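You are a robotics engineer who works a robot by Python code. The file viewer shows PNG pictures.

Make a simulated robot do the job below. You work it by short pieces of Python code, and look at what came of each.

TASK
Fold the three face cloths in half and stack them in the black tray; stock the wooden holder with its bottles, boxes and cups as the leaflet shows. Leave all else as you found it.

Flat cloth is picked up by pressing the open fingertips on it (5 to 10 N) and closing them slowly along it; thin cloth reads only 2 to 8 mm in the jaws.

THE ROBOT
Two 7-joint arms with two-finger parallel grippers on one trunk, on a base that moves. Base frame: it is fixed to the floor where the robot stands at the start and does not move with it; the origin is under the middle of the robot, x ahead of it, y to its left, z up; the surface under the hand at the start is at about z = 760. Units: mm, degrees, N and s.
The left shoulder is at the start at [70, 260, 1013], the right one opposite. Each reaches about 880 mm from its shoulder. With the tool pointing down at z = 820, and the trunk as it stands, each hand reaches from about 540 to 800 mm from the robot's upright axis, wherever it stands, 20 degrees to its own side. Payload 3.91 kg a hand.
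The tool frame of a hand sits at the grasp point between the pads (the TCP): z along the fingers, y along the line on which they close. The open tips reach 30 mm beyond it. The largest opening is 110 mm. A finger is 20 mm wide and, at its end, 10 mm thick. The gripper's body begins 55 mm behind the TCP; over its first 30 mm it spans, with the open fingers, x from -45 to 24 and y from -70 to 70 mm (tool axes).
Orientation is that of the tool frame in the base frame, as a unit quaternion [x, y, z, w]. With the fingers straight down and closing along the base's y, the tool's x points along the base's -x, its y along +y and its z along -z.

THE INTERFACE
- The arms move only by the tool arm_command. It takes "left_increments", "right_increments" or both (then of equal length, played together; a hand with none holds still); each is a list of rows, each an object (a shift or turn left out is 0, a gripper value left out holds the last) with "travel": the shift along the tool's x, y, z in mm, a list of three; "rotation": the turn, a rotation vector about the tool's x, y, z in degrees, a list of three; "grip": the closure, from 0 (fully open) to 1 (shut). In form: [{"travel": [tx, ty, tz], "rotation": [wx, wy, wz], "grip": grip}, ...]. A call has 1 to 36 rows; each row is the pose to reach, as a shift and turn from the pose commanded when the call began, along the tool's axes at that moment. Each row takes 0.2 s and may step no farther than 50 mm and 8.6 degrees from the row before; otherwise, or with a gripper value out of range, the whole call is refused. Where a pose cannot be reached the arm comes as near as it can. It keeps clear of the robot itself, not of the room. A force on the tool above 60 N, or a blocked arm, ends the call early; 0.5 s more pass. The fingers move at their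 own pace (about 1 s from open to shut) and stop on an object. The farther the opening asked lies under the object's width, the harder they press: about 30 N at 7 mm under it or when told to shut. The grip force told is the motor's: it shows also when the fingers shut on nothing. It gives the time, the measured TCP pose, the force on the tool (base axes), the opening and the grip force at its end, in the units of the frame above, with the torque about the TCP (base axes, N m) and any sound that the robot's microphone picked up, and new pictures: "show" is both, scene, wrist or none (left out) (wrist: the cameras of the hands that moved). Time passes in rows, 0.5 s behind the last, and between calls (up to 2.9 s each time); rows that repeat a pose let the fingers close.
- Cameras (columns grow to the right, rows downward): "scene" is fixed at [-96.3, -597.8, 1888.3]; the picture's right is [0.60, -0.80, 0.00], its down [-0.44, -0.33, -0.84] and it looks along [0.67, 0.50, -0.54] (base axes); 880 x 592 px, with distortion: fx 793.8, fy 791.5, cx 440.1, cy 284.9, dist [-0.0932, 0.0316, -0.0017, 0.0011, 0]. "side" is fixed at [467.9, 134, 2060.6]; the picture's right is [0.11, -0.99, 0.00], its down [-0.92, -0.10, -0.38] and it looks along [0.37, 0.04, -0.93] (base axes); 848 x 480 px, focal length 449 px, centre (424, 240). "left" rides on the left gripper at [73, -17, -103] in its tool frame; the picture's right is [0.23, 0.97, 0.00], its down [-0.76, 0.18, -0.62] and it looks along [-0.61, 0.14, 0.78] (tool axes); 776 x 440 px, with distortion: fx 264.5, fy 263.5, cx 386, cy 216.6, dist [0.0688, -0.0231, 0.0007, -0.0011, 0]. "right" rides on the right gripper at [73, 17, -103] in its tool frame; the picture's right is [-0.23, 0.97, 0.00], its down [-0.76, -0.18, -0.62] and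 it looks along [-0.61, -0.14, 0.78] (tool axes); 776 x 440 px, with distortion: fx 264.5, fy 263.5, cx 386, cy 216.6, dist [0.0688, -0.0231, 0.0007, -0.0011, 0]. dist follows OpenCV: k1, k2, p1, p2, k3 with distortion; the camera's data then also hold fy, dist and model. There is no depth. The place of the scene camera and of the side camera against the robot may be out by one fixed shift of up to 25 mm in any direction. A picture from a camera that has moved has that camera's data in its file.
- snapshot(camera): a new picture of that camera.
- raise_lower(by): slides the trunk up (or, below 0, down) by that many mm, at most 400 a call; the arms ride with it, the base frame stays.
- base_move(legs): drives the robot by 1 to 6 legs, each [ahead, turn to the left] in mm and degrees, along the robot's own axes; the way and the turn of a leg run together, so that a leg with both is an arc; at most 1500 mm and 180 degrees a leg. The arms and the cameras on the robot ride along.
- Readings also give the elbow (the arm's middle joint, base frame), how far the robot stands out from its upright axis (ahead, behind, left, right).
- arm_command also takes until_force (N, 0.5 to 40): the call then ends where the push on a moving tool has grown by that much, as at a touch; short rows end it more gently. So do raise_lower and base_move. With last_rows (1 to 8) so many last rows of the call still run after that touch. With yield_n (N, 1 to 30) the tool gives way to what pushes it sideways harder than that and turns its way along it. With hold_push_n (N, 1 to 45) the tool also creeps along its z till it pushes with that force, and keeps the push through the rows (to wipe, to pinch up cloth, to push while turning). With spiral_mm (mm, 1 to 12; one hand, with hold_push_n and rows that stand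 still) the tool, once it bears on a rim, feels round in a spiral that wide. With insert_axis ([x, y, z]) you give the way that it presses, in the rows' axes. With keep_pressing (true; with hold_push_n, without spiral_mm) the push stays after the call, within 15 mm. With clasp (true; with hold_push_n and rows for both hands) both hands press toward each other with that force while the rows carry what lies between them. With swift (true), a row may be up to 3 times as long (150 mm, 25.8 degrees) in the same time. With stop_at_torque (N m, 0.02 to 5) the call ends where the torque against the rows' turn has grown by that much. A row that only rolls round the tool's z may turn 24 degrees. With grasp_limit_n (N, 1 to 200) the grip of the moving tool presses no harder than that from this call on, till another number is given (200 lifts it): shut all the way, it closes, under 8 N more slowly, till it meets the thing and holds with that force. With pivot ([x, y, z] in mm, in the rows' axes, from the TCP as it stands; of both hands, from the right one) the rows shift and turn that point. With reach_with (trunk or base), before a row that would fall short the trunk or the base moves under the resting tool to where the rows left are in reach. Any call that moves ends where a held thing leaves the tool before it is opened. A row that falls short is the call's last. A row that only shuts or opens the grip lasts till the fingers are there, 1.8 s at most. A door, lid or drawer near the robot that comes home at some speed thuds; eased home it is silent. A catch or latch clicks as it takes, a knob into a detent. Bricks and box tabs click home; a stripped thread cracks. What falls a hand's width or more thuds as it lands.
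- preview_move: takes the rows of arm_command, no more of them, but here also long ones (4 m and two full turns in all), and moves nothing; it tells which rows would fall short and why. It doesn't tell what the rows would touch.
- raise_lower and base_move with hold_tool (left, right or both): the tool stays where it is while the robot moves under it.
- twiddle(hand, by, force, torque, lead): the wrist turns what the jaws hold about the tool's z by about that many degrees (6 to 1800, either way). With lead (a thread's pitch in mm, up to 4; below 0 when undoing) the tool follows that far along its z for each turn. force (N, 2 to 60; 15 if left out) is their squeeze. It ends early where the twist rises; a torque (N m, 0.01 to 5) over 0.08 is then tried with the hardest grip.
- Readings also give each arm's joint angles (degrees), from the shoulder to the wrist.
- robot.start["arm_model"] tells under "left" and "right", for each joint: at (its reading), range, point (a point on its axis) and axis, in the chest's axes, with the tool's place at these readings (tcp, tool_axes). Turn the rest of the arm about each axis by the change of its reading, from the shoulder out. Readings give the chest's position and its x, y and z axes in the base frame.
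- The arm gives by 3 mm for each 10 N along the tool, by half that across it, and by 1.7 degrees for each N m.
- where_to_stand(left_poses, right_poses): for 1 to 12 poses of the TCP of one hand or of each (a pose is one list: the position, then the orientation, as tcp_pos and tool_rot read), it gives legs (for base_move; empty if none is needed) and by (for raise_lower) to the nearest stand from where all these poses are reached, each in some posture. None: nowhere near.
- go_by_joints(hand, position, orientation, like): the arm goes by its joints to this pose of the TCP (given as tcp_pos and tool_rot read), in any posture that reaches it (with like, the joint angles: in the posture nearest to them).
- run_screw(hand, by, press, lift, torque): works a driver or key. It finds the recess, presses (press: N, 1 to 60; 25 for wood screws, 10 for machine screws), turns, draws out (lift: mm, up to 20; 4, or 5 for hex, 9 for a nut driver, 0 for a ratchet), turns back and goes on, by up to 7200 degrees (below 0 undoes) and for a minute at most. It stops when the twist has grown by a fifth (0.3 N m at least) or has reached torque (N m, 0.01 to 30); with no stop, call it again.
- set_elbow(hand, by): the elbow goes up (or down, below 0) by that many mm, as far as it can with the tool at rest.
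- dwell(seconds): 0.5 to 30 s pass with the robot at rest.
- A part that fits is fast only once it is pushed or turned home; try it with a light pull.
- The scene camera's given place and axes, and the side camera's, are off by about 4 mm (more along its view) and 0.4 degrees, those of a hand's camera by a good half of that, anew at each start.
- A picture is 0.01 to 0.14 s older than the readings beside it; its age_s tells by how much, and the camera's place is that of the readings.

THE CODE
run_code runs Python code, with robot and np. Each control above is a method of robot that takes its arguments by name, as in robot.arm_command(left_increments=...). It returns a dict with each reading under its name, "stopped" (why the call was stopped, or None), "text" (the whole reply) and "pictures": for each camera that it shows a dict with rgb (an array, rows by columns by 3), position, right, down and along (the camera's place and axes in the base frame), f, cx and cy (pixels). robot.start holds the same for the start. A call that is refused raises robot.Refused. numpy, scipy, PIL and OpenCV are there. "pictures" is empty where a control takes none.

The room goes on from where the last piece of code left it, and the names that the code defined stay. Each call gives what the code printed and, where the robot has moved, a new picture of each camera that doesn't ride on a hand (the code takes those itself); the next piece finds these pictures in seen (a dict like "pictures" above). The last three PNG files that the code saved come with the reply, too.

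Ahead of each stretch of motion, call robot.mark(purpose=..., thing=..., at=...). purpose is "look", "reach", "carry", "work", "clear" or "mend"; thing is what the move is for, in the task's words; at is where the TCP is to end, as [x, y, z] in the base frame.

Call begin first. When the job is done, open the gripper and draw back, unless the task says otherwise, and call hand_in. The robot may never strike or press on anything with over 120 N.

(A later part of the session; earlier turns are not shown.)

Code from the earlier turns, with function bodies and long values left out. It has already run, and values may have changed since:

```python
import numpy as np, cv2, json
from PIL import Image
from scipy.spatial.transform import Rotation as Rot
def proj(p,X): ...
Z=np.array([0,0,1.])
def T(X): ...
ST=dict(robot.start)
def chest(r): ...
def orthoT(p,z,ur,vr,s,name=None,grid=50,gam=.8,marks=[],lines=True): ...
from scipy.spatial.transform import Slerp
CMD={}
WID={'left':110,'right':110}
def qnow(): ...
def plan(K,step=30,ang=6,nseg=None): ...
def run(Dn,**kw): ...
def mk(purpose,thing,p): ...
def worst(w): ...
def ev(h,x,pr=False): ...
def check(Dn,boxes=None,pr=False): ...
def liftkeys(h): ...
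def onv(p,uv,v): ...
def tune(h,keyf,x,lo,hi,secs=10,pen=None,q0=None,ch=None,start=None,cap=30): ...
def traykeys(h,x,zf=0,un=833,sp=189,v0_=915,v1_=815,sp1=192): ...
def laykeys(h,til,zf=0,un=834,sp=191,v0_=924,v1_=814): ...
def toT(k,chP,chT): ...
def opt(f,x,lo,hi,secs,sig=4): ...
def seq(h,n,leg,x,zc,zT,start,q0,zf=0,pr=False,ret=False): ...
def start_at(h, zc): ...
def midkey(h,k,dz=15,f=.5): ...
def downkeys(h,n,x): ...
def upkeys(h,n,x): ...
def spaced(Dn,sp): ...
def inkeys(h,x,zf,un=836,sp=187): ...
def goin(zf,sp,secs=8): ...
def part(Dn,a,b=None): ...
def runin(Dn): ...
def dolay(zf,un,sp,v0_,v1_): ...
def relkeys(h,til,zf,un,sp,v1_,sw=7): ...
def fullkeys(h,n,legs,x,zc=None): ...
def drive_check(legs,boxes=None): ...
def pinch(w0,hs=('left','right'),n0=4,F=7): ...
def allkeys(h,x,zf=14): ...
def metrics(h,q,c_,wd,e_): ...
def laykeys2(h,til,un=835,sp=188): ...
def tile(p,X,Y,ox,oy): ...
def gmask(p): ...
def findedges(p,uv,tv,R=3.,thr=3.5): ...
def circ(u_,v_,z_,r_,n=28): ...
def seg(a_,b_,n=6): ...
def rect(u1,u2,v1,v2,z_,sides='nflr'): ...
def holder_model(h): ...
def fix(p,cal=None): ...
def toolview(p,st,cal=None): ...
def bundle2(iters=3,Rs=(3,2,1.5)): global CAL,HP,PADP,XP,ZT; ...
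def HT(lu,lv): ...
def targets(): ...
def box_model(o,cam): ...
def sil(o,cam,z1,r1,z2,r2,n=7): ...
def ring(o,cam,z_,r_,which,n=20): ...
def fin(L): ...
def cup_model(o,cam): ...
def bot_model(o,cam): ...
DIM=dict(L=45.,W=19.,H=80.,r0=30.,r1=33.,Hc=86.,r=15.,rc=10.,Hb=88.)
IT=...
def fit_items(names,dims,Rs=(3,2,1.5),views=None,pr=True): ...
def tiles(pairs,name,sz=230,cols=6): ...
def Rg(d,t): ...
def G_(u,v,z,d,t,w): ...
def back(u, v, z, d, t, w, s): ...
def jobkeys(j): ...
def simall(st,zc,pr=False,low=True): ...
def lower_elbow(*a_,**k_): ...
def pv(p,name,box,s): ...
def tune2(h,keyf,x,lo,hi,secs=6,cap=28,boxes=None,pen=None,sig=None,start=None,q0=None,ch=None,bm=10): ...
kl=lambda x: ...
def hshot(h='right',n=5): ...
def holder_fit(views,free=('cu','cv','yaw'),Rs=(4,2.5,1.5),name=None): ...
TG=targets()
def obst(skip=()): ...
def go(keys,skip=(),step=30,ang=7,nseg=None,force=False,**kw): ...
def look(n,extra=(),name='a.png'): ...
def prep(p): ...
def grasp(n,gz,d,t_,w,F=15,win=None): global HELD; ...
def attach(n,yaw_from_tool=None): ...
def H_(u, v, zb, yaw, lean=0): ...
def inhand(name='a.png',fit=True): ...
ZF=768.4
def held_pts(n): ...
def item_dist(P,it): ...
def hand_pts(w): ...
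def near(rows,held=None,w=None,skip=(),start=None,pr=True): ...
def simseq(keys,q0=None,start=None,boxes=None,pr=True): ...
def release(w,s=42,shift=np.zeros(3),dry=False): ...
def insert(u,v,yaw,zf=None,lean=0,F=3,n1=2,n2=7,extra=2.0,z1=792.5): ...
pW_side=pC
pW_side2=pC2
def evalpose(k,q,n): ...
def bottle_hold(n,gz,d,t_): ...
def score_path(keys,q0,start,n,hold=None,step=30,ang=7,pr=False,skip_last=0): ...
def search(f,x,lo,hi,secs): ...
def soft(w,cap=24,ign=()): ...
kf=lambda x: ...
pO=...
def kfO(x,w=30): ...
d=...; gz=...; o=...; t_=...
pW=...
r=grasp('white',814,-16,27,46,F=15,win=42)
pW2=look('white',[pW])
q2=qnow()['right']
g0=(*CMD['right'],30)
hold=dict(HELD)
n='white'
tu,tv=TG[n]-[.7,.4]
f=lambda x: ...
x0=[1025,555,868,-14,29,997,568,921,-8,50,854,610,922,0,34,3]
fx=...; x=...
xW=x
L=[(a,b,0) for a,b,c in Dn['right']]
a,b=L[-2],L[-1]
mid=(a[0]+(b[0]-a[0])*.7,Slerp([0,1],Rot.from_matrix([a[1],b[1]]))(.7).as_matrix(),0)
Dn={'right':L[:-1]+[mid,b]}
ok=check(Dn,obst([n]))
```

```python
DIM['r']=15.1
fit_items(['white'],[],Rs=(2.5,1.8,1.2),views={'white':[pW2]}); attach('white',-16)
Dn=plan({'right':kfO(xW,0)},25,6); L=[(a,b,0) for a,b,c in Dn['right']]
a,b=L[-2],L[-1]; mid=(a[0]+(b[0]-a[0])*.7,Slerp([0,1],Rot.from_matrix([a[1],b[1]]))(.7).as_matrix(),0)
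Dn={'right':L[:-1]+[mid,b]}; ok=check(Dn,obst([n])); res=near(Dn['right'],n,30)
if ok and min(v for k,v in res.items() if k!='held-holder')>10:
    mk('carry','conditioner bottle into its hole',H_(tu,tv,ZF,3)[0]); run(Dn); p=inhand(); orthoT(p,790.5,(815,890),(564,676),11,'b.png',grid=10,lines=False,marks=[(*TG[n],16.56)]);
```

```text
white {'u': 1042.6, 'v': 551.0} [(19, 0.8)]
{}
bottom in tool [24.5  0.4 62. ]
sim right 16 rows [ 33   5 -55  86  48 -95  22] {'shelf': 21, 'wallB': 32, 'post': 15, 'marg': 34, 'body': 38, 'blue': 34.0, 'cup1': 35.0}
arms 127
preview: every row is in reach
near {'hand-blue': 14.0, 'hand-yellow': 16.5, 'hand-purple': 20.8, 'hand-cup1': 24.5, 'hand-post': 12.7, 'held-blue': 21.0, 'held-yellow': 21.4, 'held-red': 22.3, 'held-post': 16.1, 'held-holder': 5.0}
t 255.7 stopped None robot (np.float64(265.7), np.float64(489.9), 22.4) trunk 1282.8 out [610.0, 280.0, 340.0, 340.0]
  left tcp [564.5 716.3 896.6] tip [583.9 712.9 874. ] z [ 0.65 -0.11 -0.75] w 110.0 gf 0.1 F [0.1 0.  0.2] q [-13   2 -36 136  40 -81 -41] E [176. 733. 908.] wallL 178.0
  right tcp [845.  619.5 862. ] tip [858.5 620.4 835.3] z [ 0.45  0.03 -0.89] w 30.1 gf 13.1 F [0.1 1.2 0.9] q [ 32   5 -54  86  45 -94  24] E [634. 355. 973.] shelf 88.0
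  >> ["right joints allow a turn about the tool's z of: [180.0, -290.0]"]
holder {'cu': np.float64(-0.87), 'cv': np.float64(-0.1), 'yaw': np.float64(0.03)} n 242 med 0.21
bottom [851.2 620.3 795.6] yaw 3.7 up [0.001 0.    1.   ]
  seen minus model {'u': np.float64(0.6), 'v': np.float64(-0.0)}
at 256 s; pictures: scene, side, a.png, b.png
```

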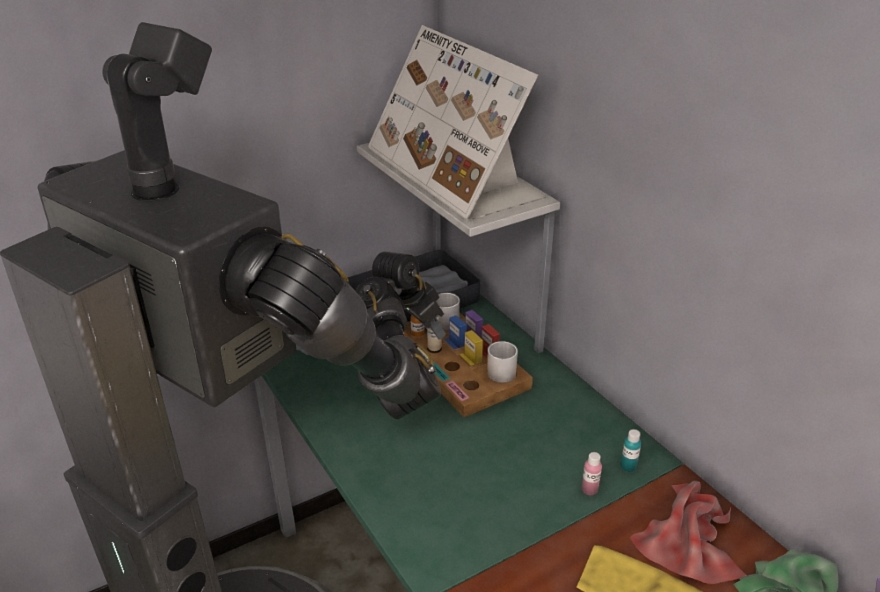

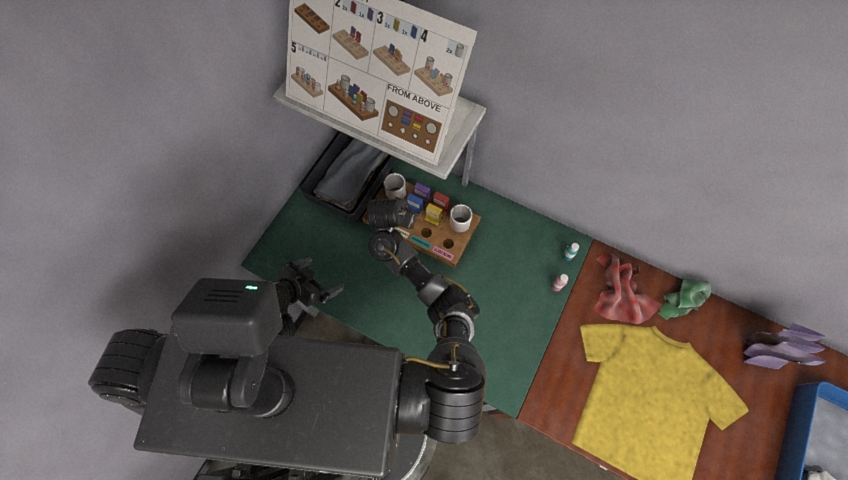

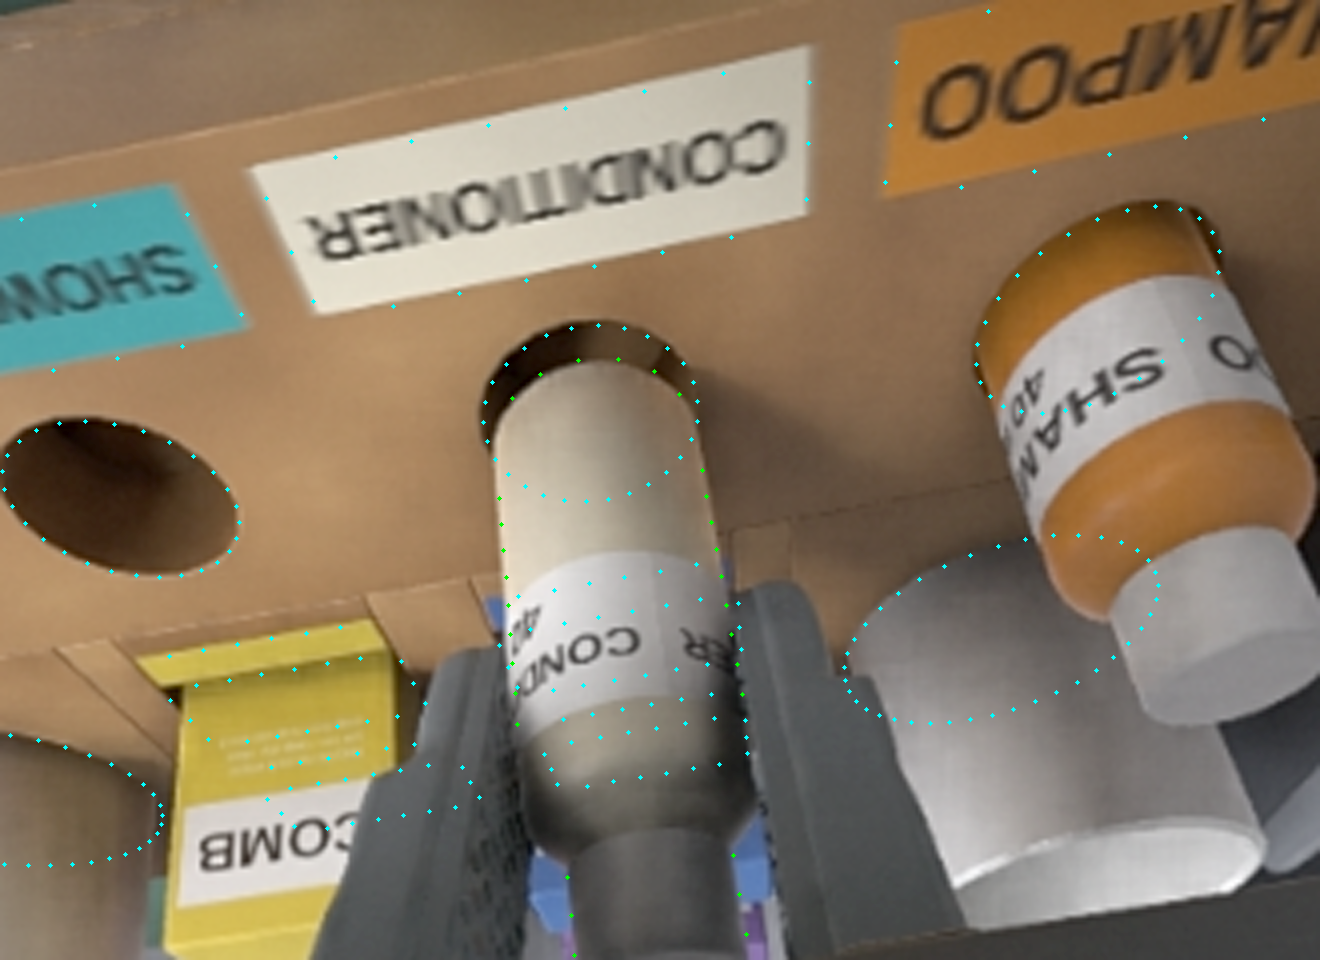

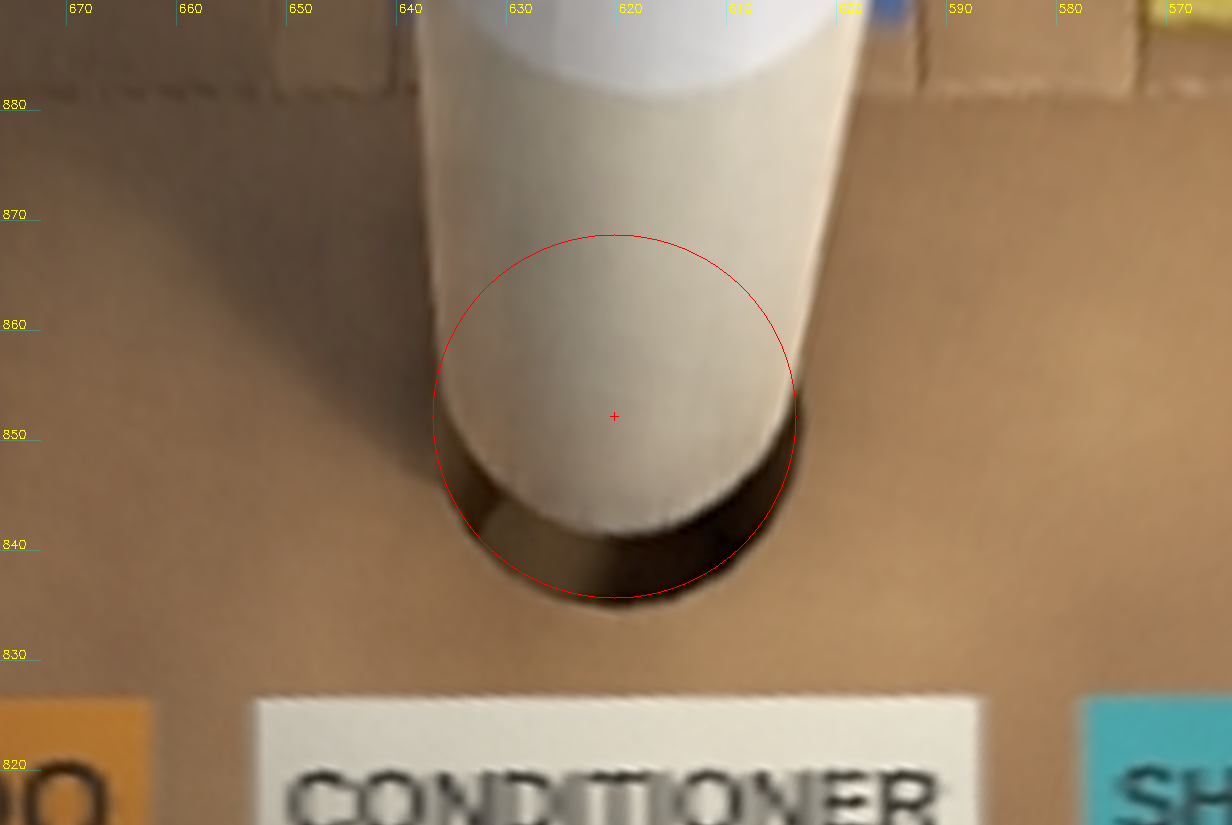

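```python
r=insert(851.0,619.4,3); p=inhand()
```

```text
sim right 9 rows [ 30   3 -51  82  44 -89  24] {'body': 35, 'holder': 12.0, 'blue': 35.0, 'orange': 34.0}
arms 119
preview: every row is in reach
near {'hand-holder': 10.5, 'held-holder': -15.0}
    right off by [-0.1  1.   1.7] 0.1
t 258.3 stopped stopped in row 9 (right hand): the force on the tool changed by as much as was asked; the commanded pose now lies on the row's line, as far along as the tool got robot (np.float64(265.7), np.float64(489.9), 22.4) trunk 1282.8 out [610.0, 280.0, 340.0, 330.0]
  left tcp [564.3 716.1 896.7] tip [583.7 712.7 874.1] z [ 0.65 -0.11 -0.75] w 110.0 gf 0.0 F [0.1 0.  0.2] q [-13   2 -36 136  40 -81 -41] E [176. 733. 908.] wallL 178.0
  right tcp [844.6 619.7 834.5] tip [858.2 620.4 807.8] z [ 0.45  0.02 -0.89] w 30.1 gf 13.2 F [-0.2  0.5  1.9] q [ 30   3 -51  82  44 -89  24] E [616. 361. 963.] shelf 110.0
  >> ["right joints allow a turn about the tool's z of: [90.0, -360.0]", "stopped in row 9 (right hand): the force on the tool changed by as much as was asked; the commanded pose now lies on the row's line, as far along as the tool got"]
bottom [850.8 620.4 768.1]
holder {'cu': np.float64(-0.84), 'cv': np.float64(-0.17), 'yaw': np.float64(0.02)} n 245 med 0.25
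bottom [850.8 620.4 768.1] yaw 3.1 up [ 0.001 -0.     1.   ]
  seen minus model {'u': np.float64(1.7), 'v': np.float64(-0.4)}
at 258 s; pictures: scene, side, a.png
```

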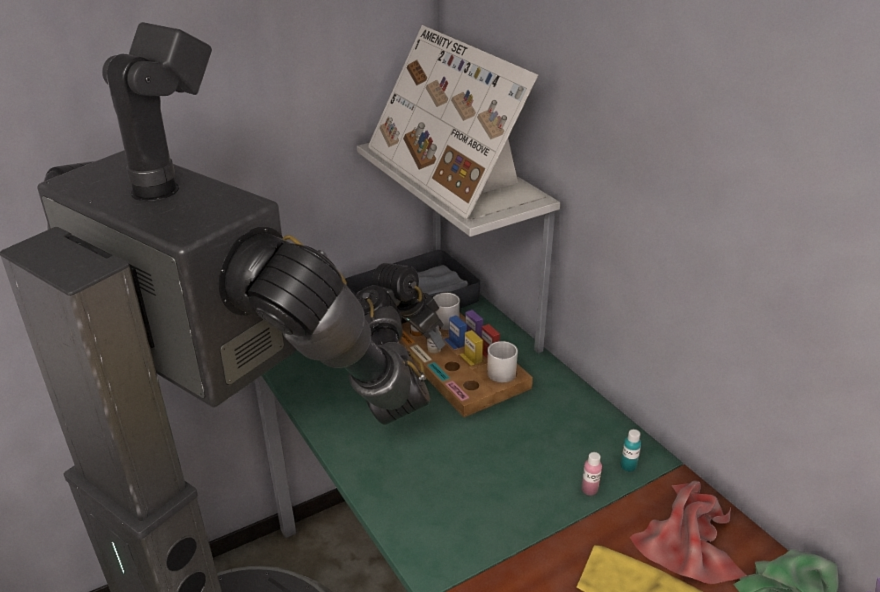

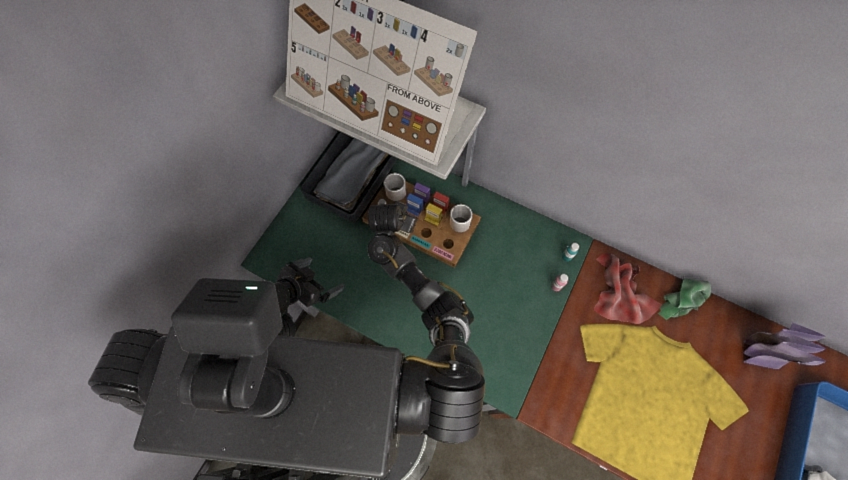

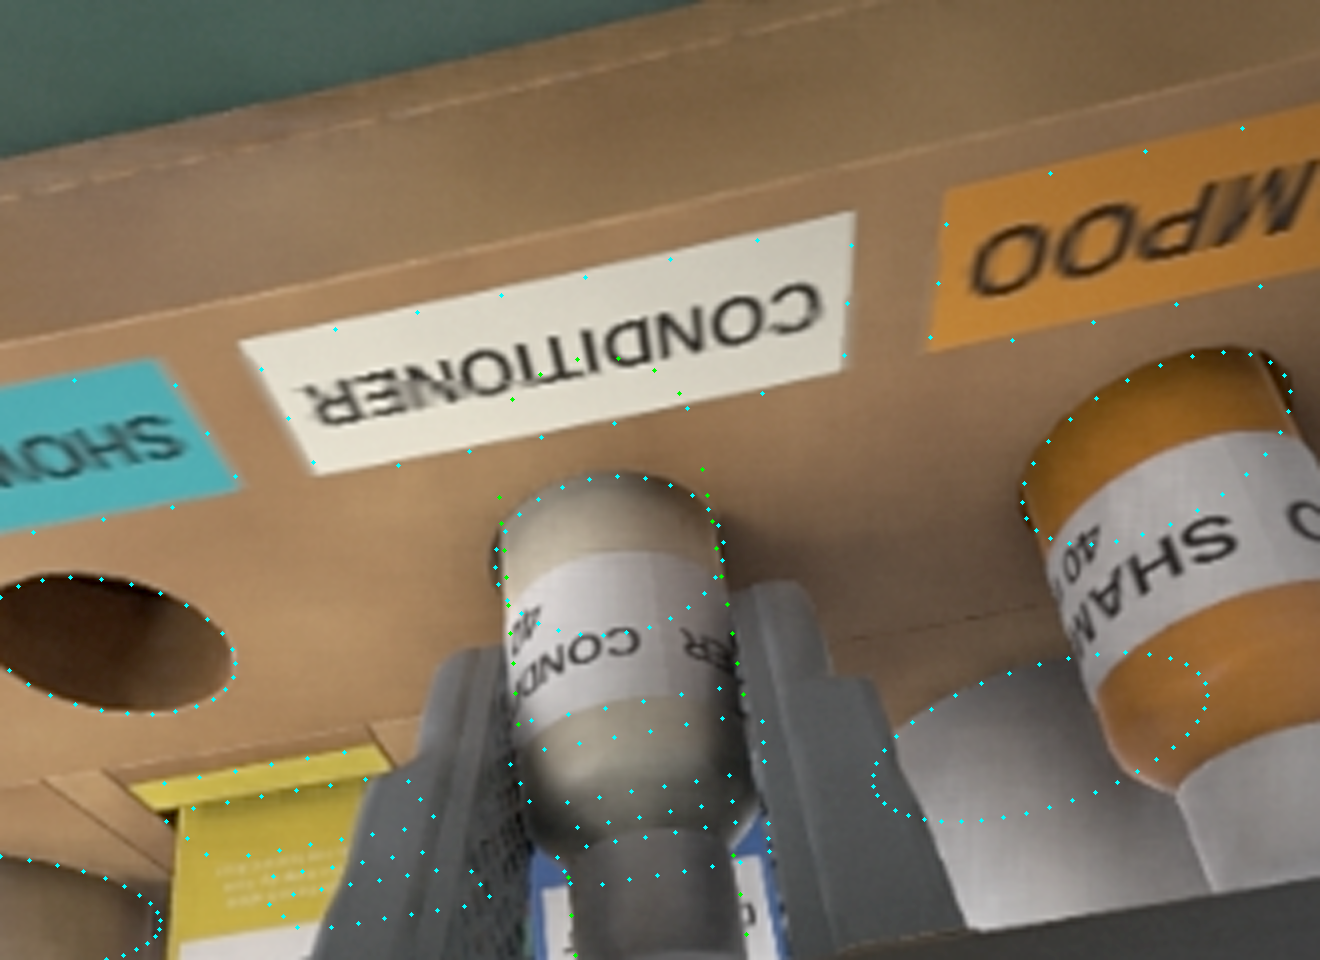

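```python
IT['white'].update(u=851.4,v=620.0,z=ZF)
def release2(w,e,fr=(.2,.55,1),dry=False):
    n=HELD['n']; p0,R0=CMD['right']; S=Slerp([0,1],Rot.from_matrix([R0,e[1]]))
    Dn={'right':[(p0,R0,w)]+[(p0+(e[0]-p0)*f,S(f).as_matrix(),w) for f in fr]}
    ok=check(Dn,obst([n])); res=near(Dn['right'])
    if not ok or dry or min(res.values())<1.5: print('NOT RUN'); return None
    mk('clear',HELD.get('label',n),e[0]); return run(Dn)
r=release2(46,G_(834,619,878,3,33,46))
if r:
    q0=qnow()['right']; ch=chest(ST); st=(*CMD['right'],WID['right']); n='teal'; o=IT[n]; gz,d,t_=814,-10,28
    pre=back(o['u'],o['v'],gz+22,d,30,50,48)
    kf=lambda x:[G_(*x,48),pre]
    f=lambda x:soft(score_path(kf(x),q0,st,n,step=35)[1],22)-.003*((x[0]-880)**2+(x[2]-882)**2*5+(x[3])**2+(x[4]-32)**2*5)
    x,fx=search(f,[870,450,884,0,34],[820,350,872,-15,27],[920,560,910,15,45],8); print(x.round())
    q1,w,L=score_path(kf(x),q0,st,n,pr=True)
    q2,w,L=score_path([G_(o['u'],o['v'],gz,d,t_,44)],q1,pre,n,step=14,pr=True); near(L,start=pre)
    Dn=plan({'right':kf(x)},36,7); ok=check(Dn,obst()); res=near(Dn['right'])
```

```text
sim right 4 rows [  40   11  -71   94   51 -100   35] {'body': 35, 'holder': 14.0, 'blue': 34.0, 'yellow': 39.0, 'cup2': 36.0, 'orange': 17.0}
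arms 109
preview: every row is in reach
near {'hand-orange': 19.4, 'hand-white': 7.7, 'hand-holder': 12.2}
t 259.9 stopped None robot (np.float64(265.7), np.float64(489.9), 22.4) trunk 1282.8 out [600.0, 280.0, 340.0, 370.0]
  left tcp [564.5 716.  896.8] tip [583.9 712.7 874.2] z [ 0.65 -0.11 -0.75] w 110.0 gf 0.0 F [0.1 0.  0.2] q [-13   2 -36 136  40 -81 -41] E [176. 733. 908.] wallL 178.0
  right tcp [826.4 617.7 890.7] tip [842.7 618.5 865.5] z [ 0.54  0.03 -0.84] w 46.1 gf 0.1 F [0.3 1.1 1.4] q [  40   11  -71   94   50 -100   36] E [675. 331. 999.] shelf 102.0
  >> ["right joints allow a turn about the tool's z of: [150.0, -290.0]"]
[882. 540. 909.   3.  41.]
    18 rows [ 22  11  31  93  42 -86 -43] {'cam': 20, 'white': 17.0, 'teal': 21.0}
    5 rows [ 29   6  43  78  33 -73 -46] {'teal': 2.0}
near {'hand-teal': 6.7, 'hand-pink': 21.1}
sim right 15 rows [ 22  11  31  93  42 -86 -43] {'cam': 22, 'cup1': 38.0, 'white': 21.0, 'teal': 21.0}
arms 131
preview: every row is in reach
near {'hand-white': 10.6, 'hand-teal': 21.7}
at 260 s; pictures: scene, side
```

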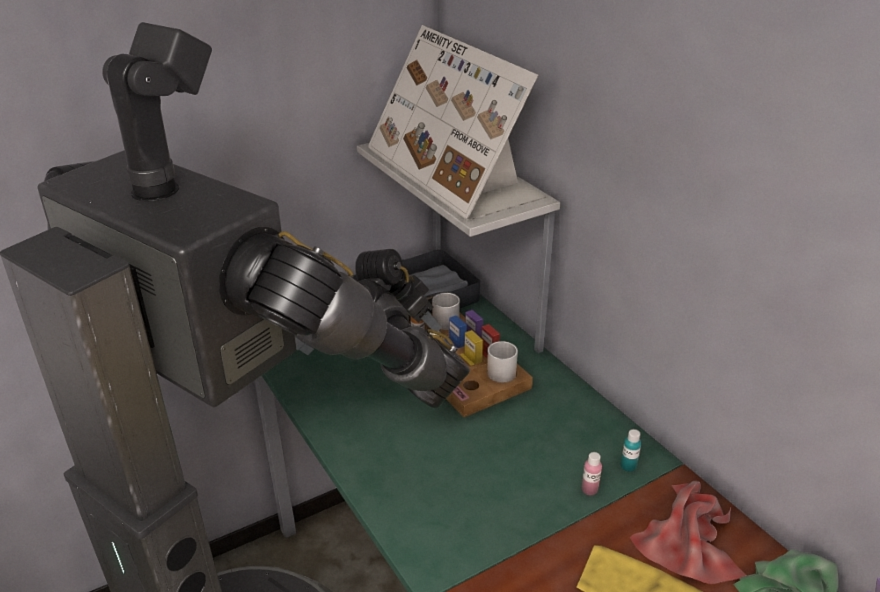

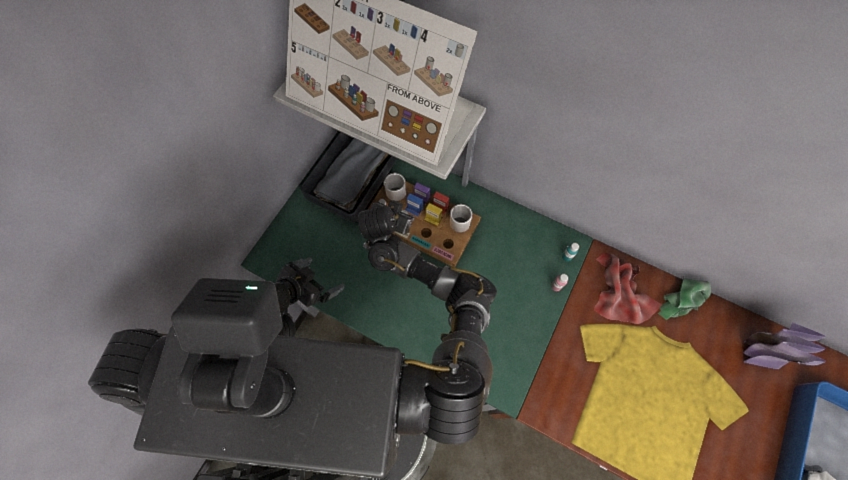

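```python
if ok:
    mk('reach','shower gel bottle',G_(o['u'],o['v'],gz,d,t_,50)[0]); run(Dn); pT=look('teal')
```

```text
t 263.4 stopped None robot (np.float64(265.7), np.float64(489.9), 22.4) trunk 1282.8 out [550.0, 280.0, 340.0, 630.0]
  left tcp [564.4 716.2 896.7] tip [583.8 712.9 874.1] z [ 0.65 -0.11 -0.75] w 110.0 gf 0.1 F [0.  0.  0.2] q [-13   2 -36 136  40 -81 -41] E [176. 733. 908.] wallL 177.0
  right tcp [965.2 143.  891.7] tip [979.9 140.5 865.7] z [ 0.49 -0.08 -0.87] w 49.1 gf 0.0 F [-0.4  0.7  1.8] q [ 22  11  31  93  39 -87 -40] E [612. 258. 951.] wallB 96.0
  >> ["right joints allow a turn about the tool's z of: [340.0, -290.0]"]
teal {'u': 995.8, 'v': 138.5} [(36, 0.8)]
{}
  moved {'u': -0.6, 'v': 0.6}
at 263 s; pictures: scene, side, a.png
```

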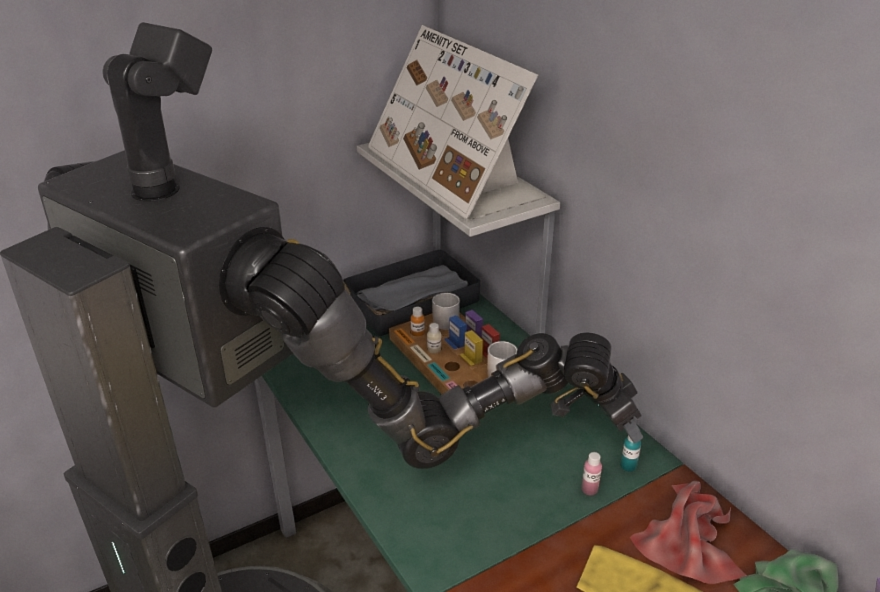

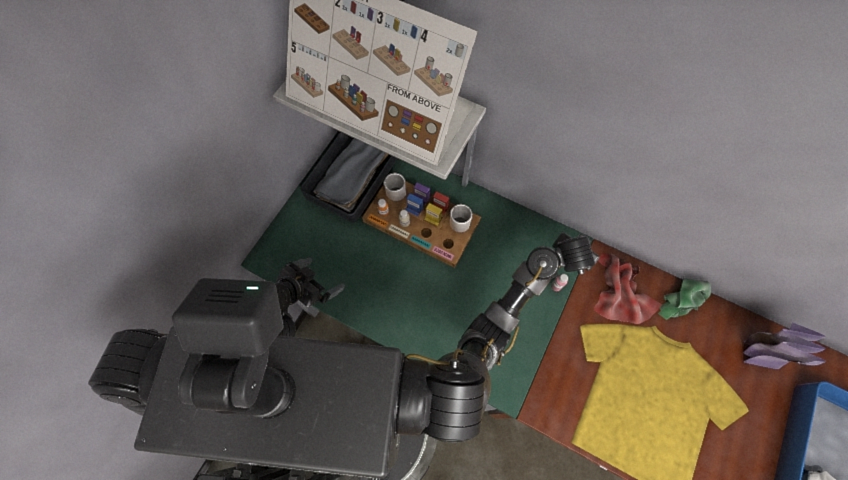

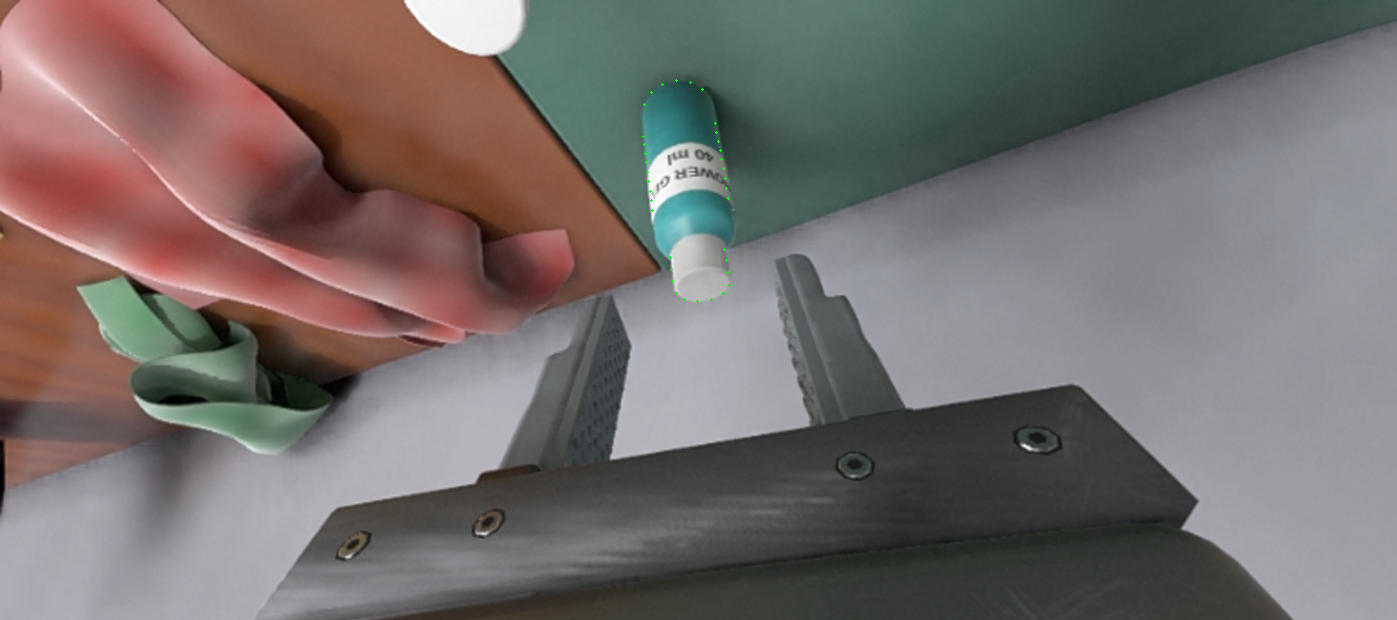

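```python
r=grasp('teal',814,-10,28,50,F=15,win=44); HELD['label']='shower gel bottle'
pT2=look('teal'); attach('teal',-10)
n='teal'; tu,tv=TG[n]-[1.0,.2]
q2=qnow()['right']; ch=chest(ST); g0=(*CMD['right'],30); hold=dict(HELD)
W30=lambda k:(k[0],k[1],30)
keys=[H_(990,150,790,-9),H_(930,270,805,-3),H_(856,410,806,5),H_(849,510,803,8),H_(tu,tv,796,8)]
score_path([W30(k) for k in keys],q2,g0,n,hold,pr=True)
Dn=plan({'right':keys},32,7); ok=check(Dn,obst([n])); res=near(Dn['right'],n,30)
```

```text
sim right 7 rows [ 28   7  42  79  31 -74 -43] {'pink': 33.0}
arms 293
preview: every row is in reach
t 266.1 stopped None robot (np.float64(265.7), np.float64(489.9), 22.4) trunk 1283.0 out [570.0, 280.0, 340.0, 650.0]
  left tcp [564.5 716.  896.8] tip [583.9 712.7 874.2] z [ 0.65 -0.11 -0.75] w 110.0 gf 0.1 F [ 0.  -0.1  0.2] q [-13   2 -36 136  40 -81 -41] E [176. 733. 908.] wallL 178.0
  right tcp [989.3 139.5 827.9] tip [1003.1  136.8  801.4] z [ 0.46 -0.09 -0.88] w 29.9 gf 12.4 F [-0.5  0.4  2. ] q [ 28   6  42  79  33 -73 -45] E [635. 294. 965.] wallB 74.0
  >> ["right joints allow a turn about the tool's z of: [330.0, -280.0]"]
teal {'u': 995.8, 'v': 138.2} [(19, 0.9)]
{}
  moved {'u': 0.0, 'v': -0.2}
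bottom in tool [25.8  0.3 62.7]
    19 rows [ 26  14 -50  99  49 -95  14] {'cam': 11}
sim right 18 rows [ 26  14 -50  99  49 -95  14] {'cam': 12, 'yellow': 34.0, 'cup1': 31.0}
arms 157
preview: every row is in reach
near {'held-holder': 5.0}
at 266 s; pictures: scene, side, a.png
```

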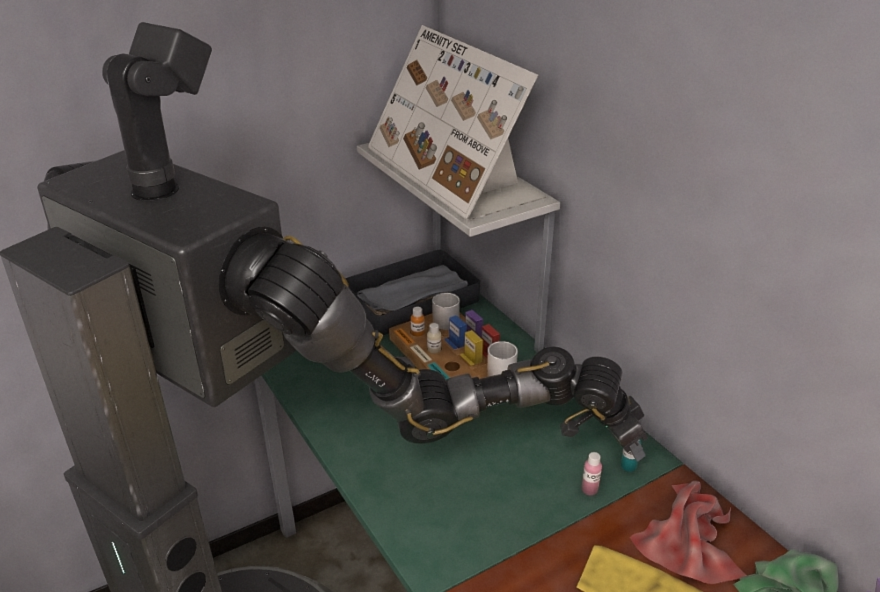

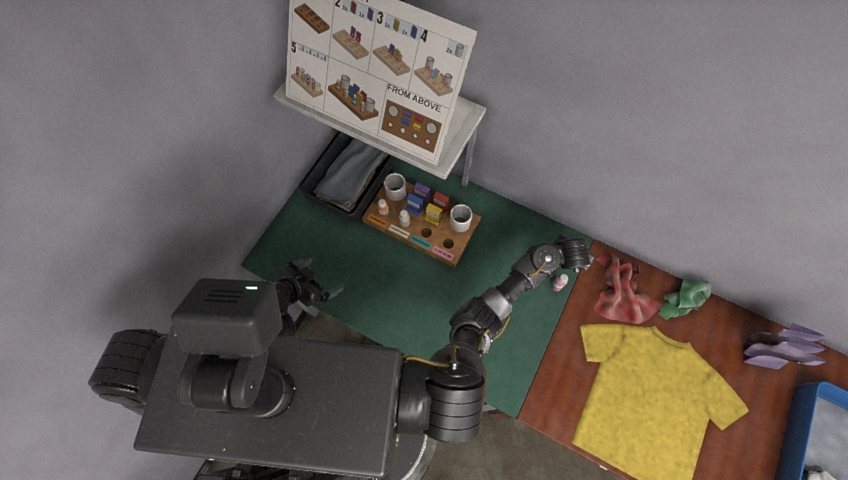

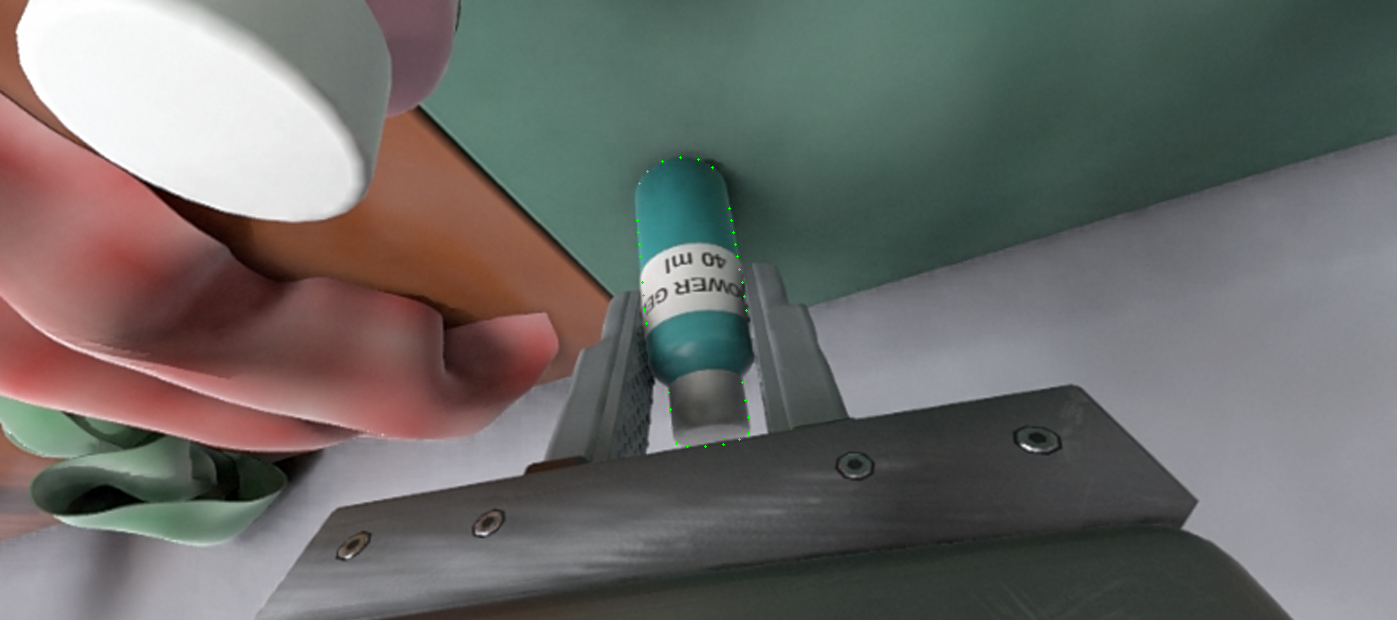

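```python
keys=[H_(990,150,790,-9,1),H_(930,270,805,-3,6),H_(858,410,807,3,7),H_(850,510,804,5,4),H_(tu,tv,796,5)]
q3,w,L=score_path([W30(k) for k in keys],q2,g0,n,hold,pr=True)
simseq([[W30(H_(tu,tv,ZF,5))],[G_(834,tv,878,5,34,46)]],q3,W30(keys[-1]))
Dn=plan({'right':keys},32,7); ok=check(Dn,obst([n])); res=near(Dn['right'],n,30)
if ok and min(v for k,v in res.items() if k!='held-holder')>10:
    mk('carry','shower gel bottle into its hole',H_(tu,tv,ZF,5)[0]); run(Dn); p=inhand(); orthoT(p,790.5,(815,890),(489,601),11,'b.png',grid=10,lines=False,marks=[(*TG[n],16.56)]);
```

```text
19 rows [ 30  15 -57  97  60 -97  13] {}
   [ 25  11 -51  93  59 -90   8] {}
   [  40   22  -78  105   65 -101   28] {}
sim right 18 rows [ 30  15 -57  97  60 -97  12] {'cam': 29, 'yellow': 34.0, 'cup1': 34.0}
arms 154
preview: every row is in reach
near {'held-holder': 5.0}
t 270.2 stopped None robot (np.float64(265.7), np.float64(489.9), 22.4) trunk 1283.0 out [580.0, 280.0, 340.0, 410.0]
  left tcp [564.4 716.2 896.7] tip [583.8 712.9 874.1] z [ 0.65 -0.11 -0.75] w 110.0 gf 0.1 F [-0.1  0.1  0.4] q [-13   2 -36 136  40 -81 -41] E [176. 733. 908.] wallL 178.0
  right tcp [844.3 543.4 863.6] tip [858.3 544.4 837.1] z [ 0.47  0.03 -0.88] w 29.9 gf 13.1 F [0.3 0.8 0.9] q [ 29  15 -55  98  54 -97  16] E [638. 285. 966.] shelf 93.0
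  >> ["right joints allow a turn about the tool's z of: [170.0, -270.0]"]
holder {'cu': np.float64(-0.73), 'cv': np.float64(-0.29), 'yaw': np.float64(0.03)} n 232 med 0.31
bottom [850.9 543.7 796.1] yaw 5.2 up [0.001 0.003 1.   ]
  seen minus model {'u': np.float64(0.2), 'v': np.float64(0.5)}
at 270 s; pictures: scene, side, a.png, b.png
```

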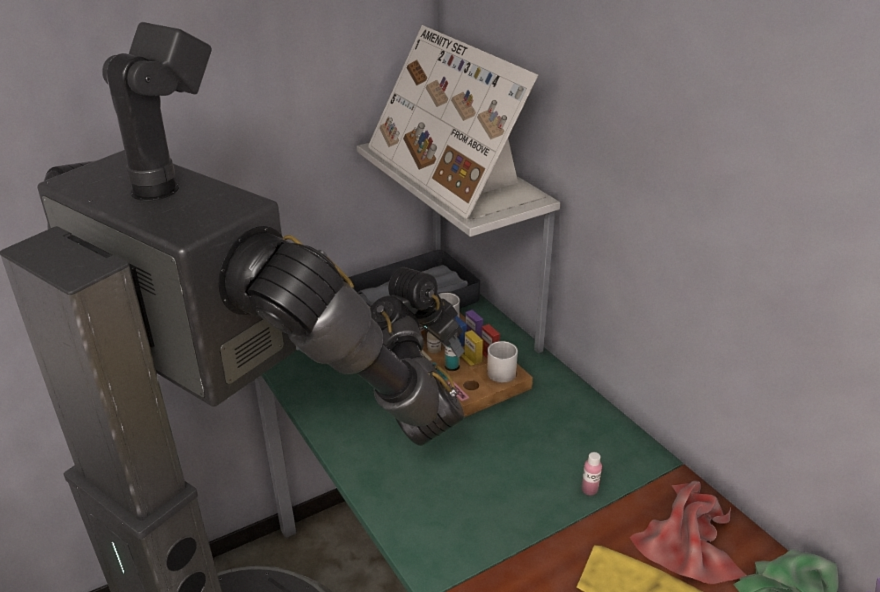

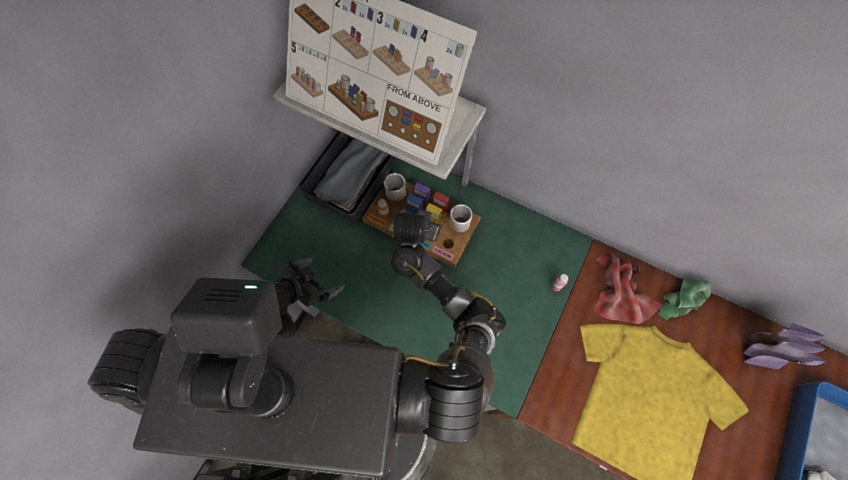

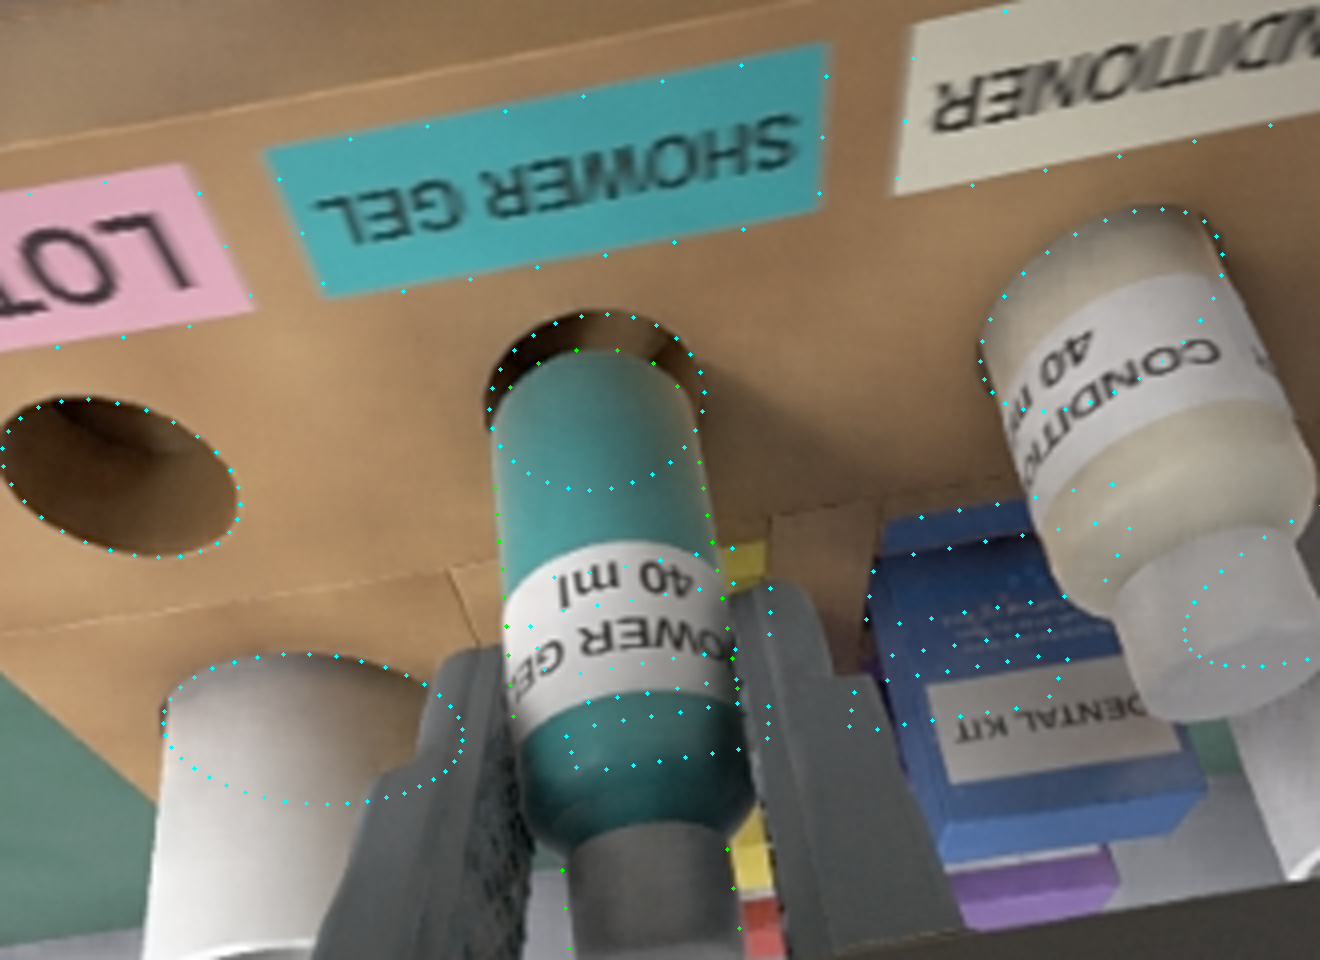

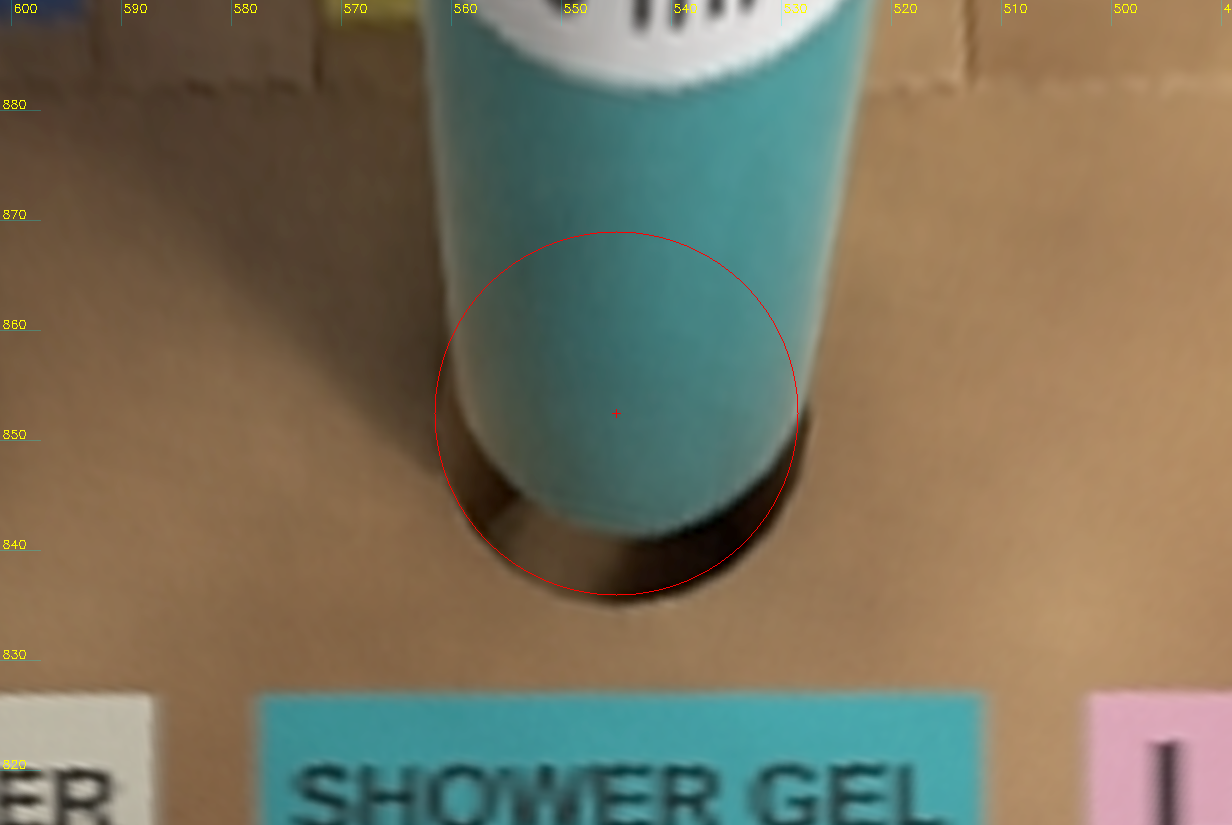

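```python
r=insert(851.6,544.4,5); p=inhand()
```

```text
sim right 9 rows [ 24  11 -49  94  53 -90  12] {'cam': 36, 'holder': 13.0, 'yellow': 34.0, 'white': 35.0}
arms 149
preview: every row is in reach
near {'hand-holder': 11.6, 'held-holder': -15.0}
    right off by [-0.2 -1.   1.5] 0.3
t 272.8 stopped stopped in row 9 (right hand): the force on the tool changed by as much as was asked; the commanded pose now lies on the row's line, as far along as the tool got robot (np.float64(265.7), np.float64(489.9), 22.4) trunk 1283.0 out [580.0, 280.0, 340.0, 390.0]
  left tcp [564.4 716.1 896.7] tip [583.8 712.8 874.1] z [ 0.65 -0.11 -0.75] w 110.0 gf 0.2 F [-0.1  0.2  0.3] q [-13   2 -36 136  40 -81 -41] E [176. 733. 908.] wallL 178.0
  right tcp [844.7 542.9 835.4] tip [858.7 544.  808.9] z [ 0.47  0.04 -0.88] w 29.9 gf 12.5 F [-0.1  1.   1.7] q [ 24  12 -49  94  53 -90  12] E [610. 296. 950.] shelf 114.0
  >> ["right joints allow a turn about the tool's z of: [190.0, -290.0]", "stopped in row 9 (right hand): the force on the tool changed by as much as was asked; the commanded pose now lies on the row's line, as far along as the tool got"]
bottom [851.2 543.4 767.9]
holder {'cu': np.float64(-0.91), 'cv': np.float64(0.02), 'yaw': np.float64(0.02)} n 232 med 0.29
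bottom [851.2 543.4 767.9] yaw 5.2 up [0.002 0.001 1.   ]
  seen minus model {'u': np.float64(-0.9), 'v': np.float64(0.5)}
at 273 s; pictures: scene, side, a.png
```

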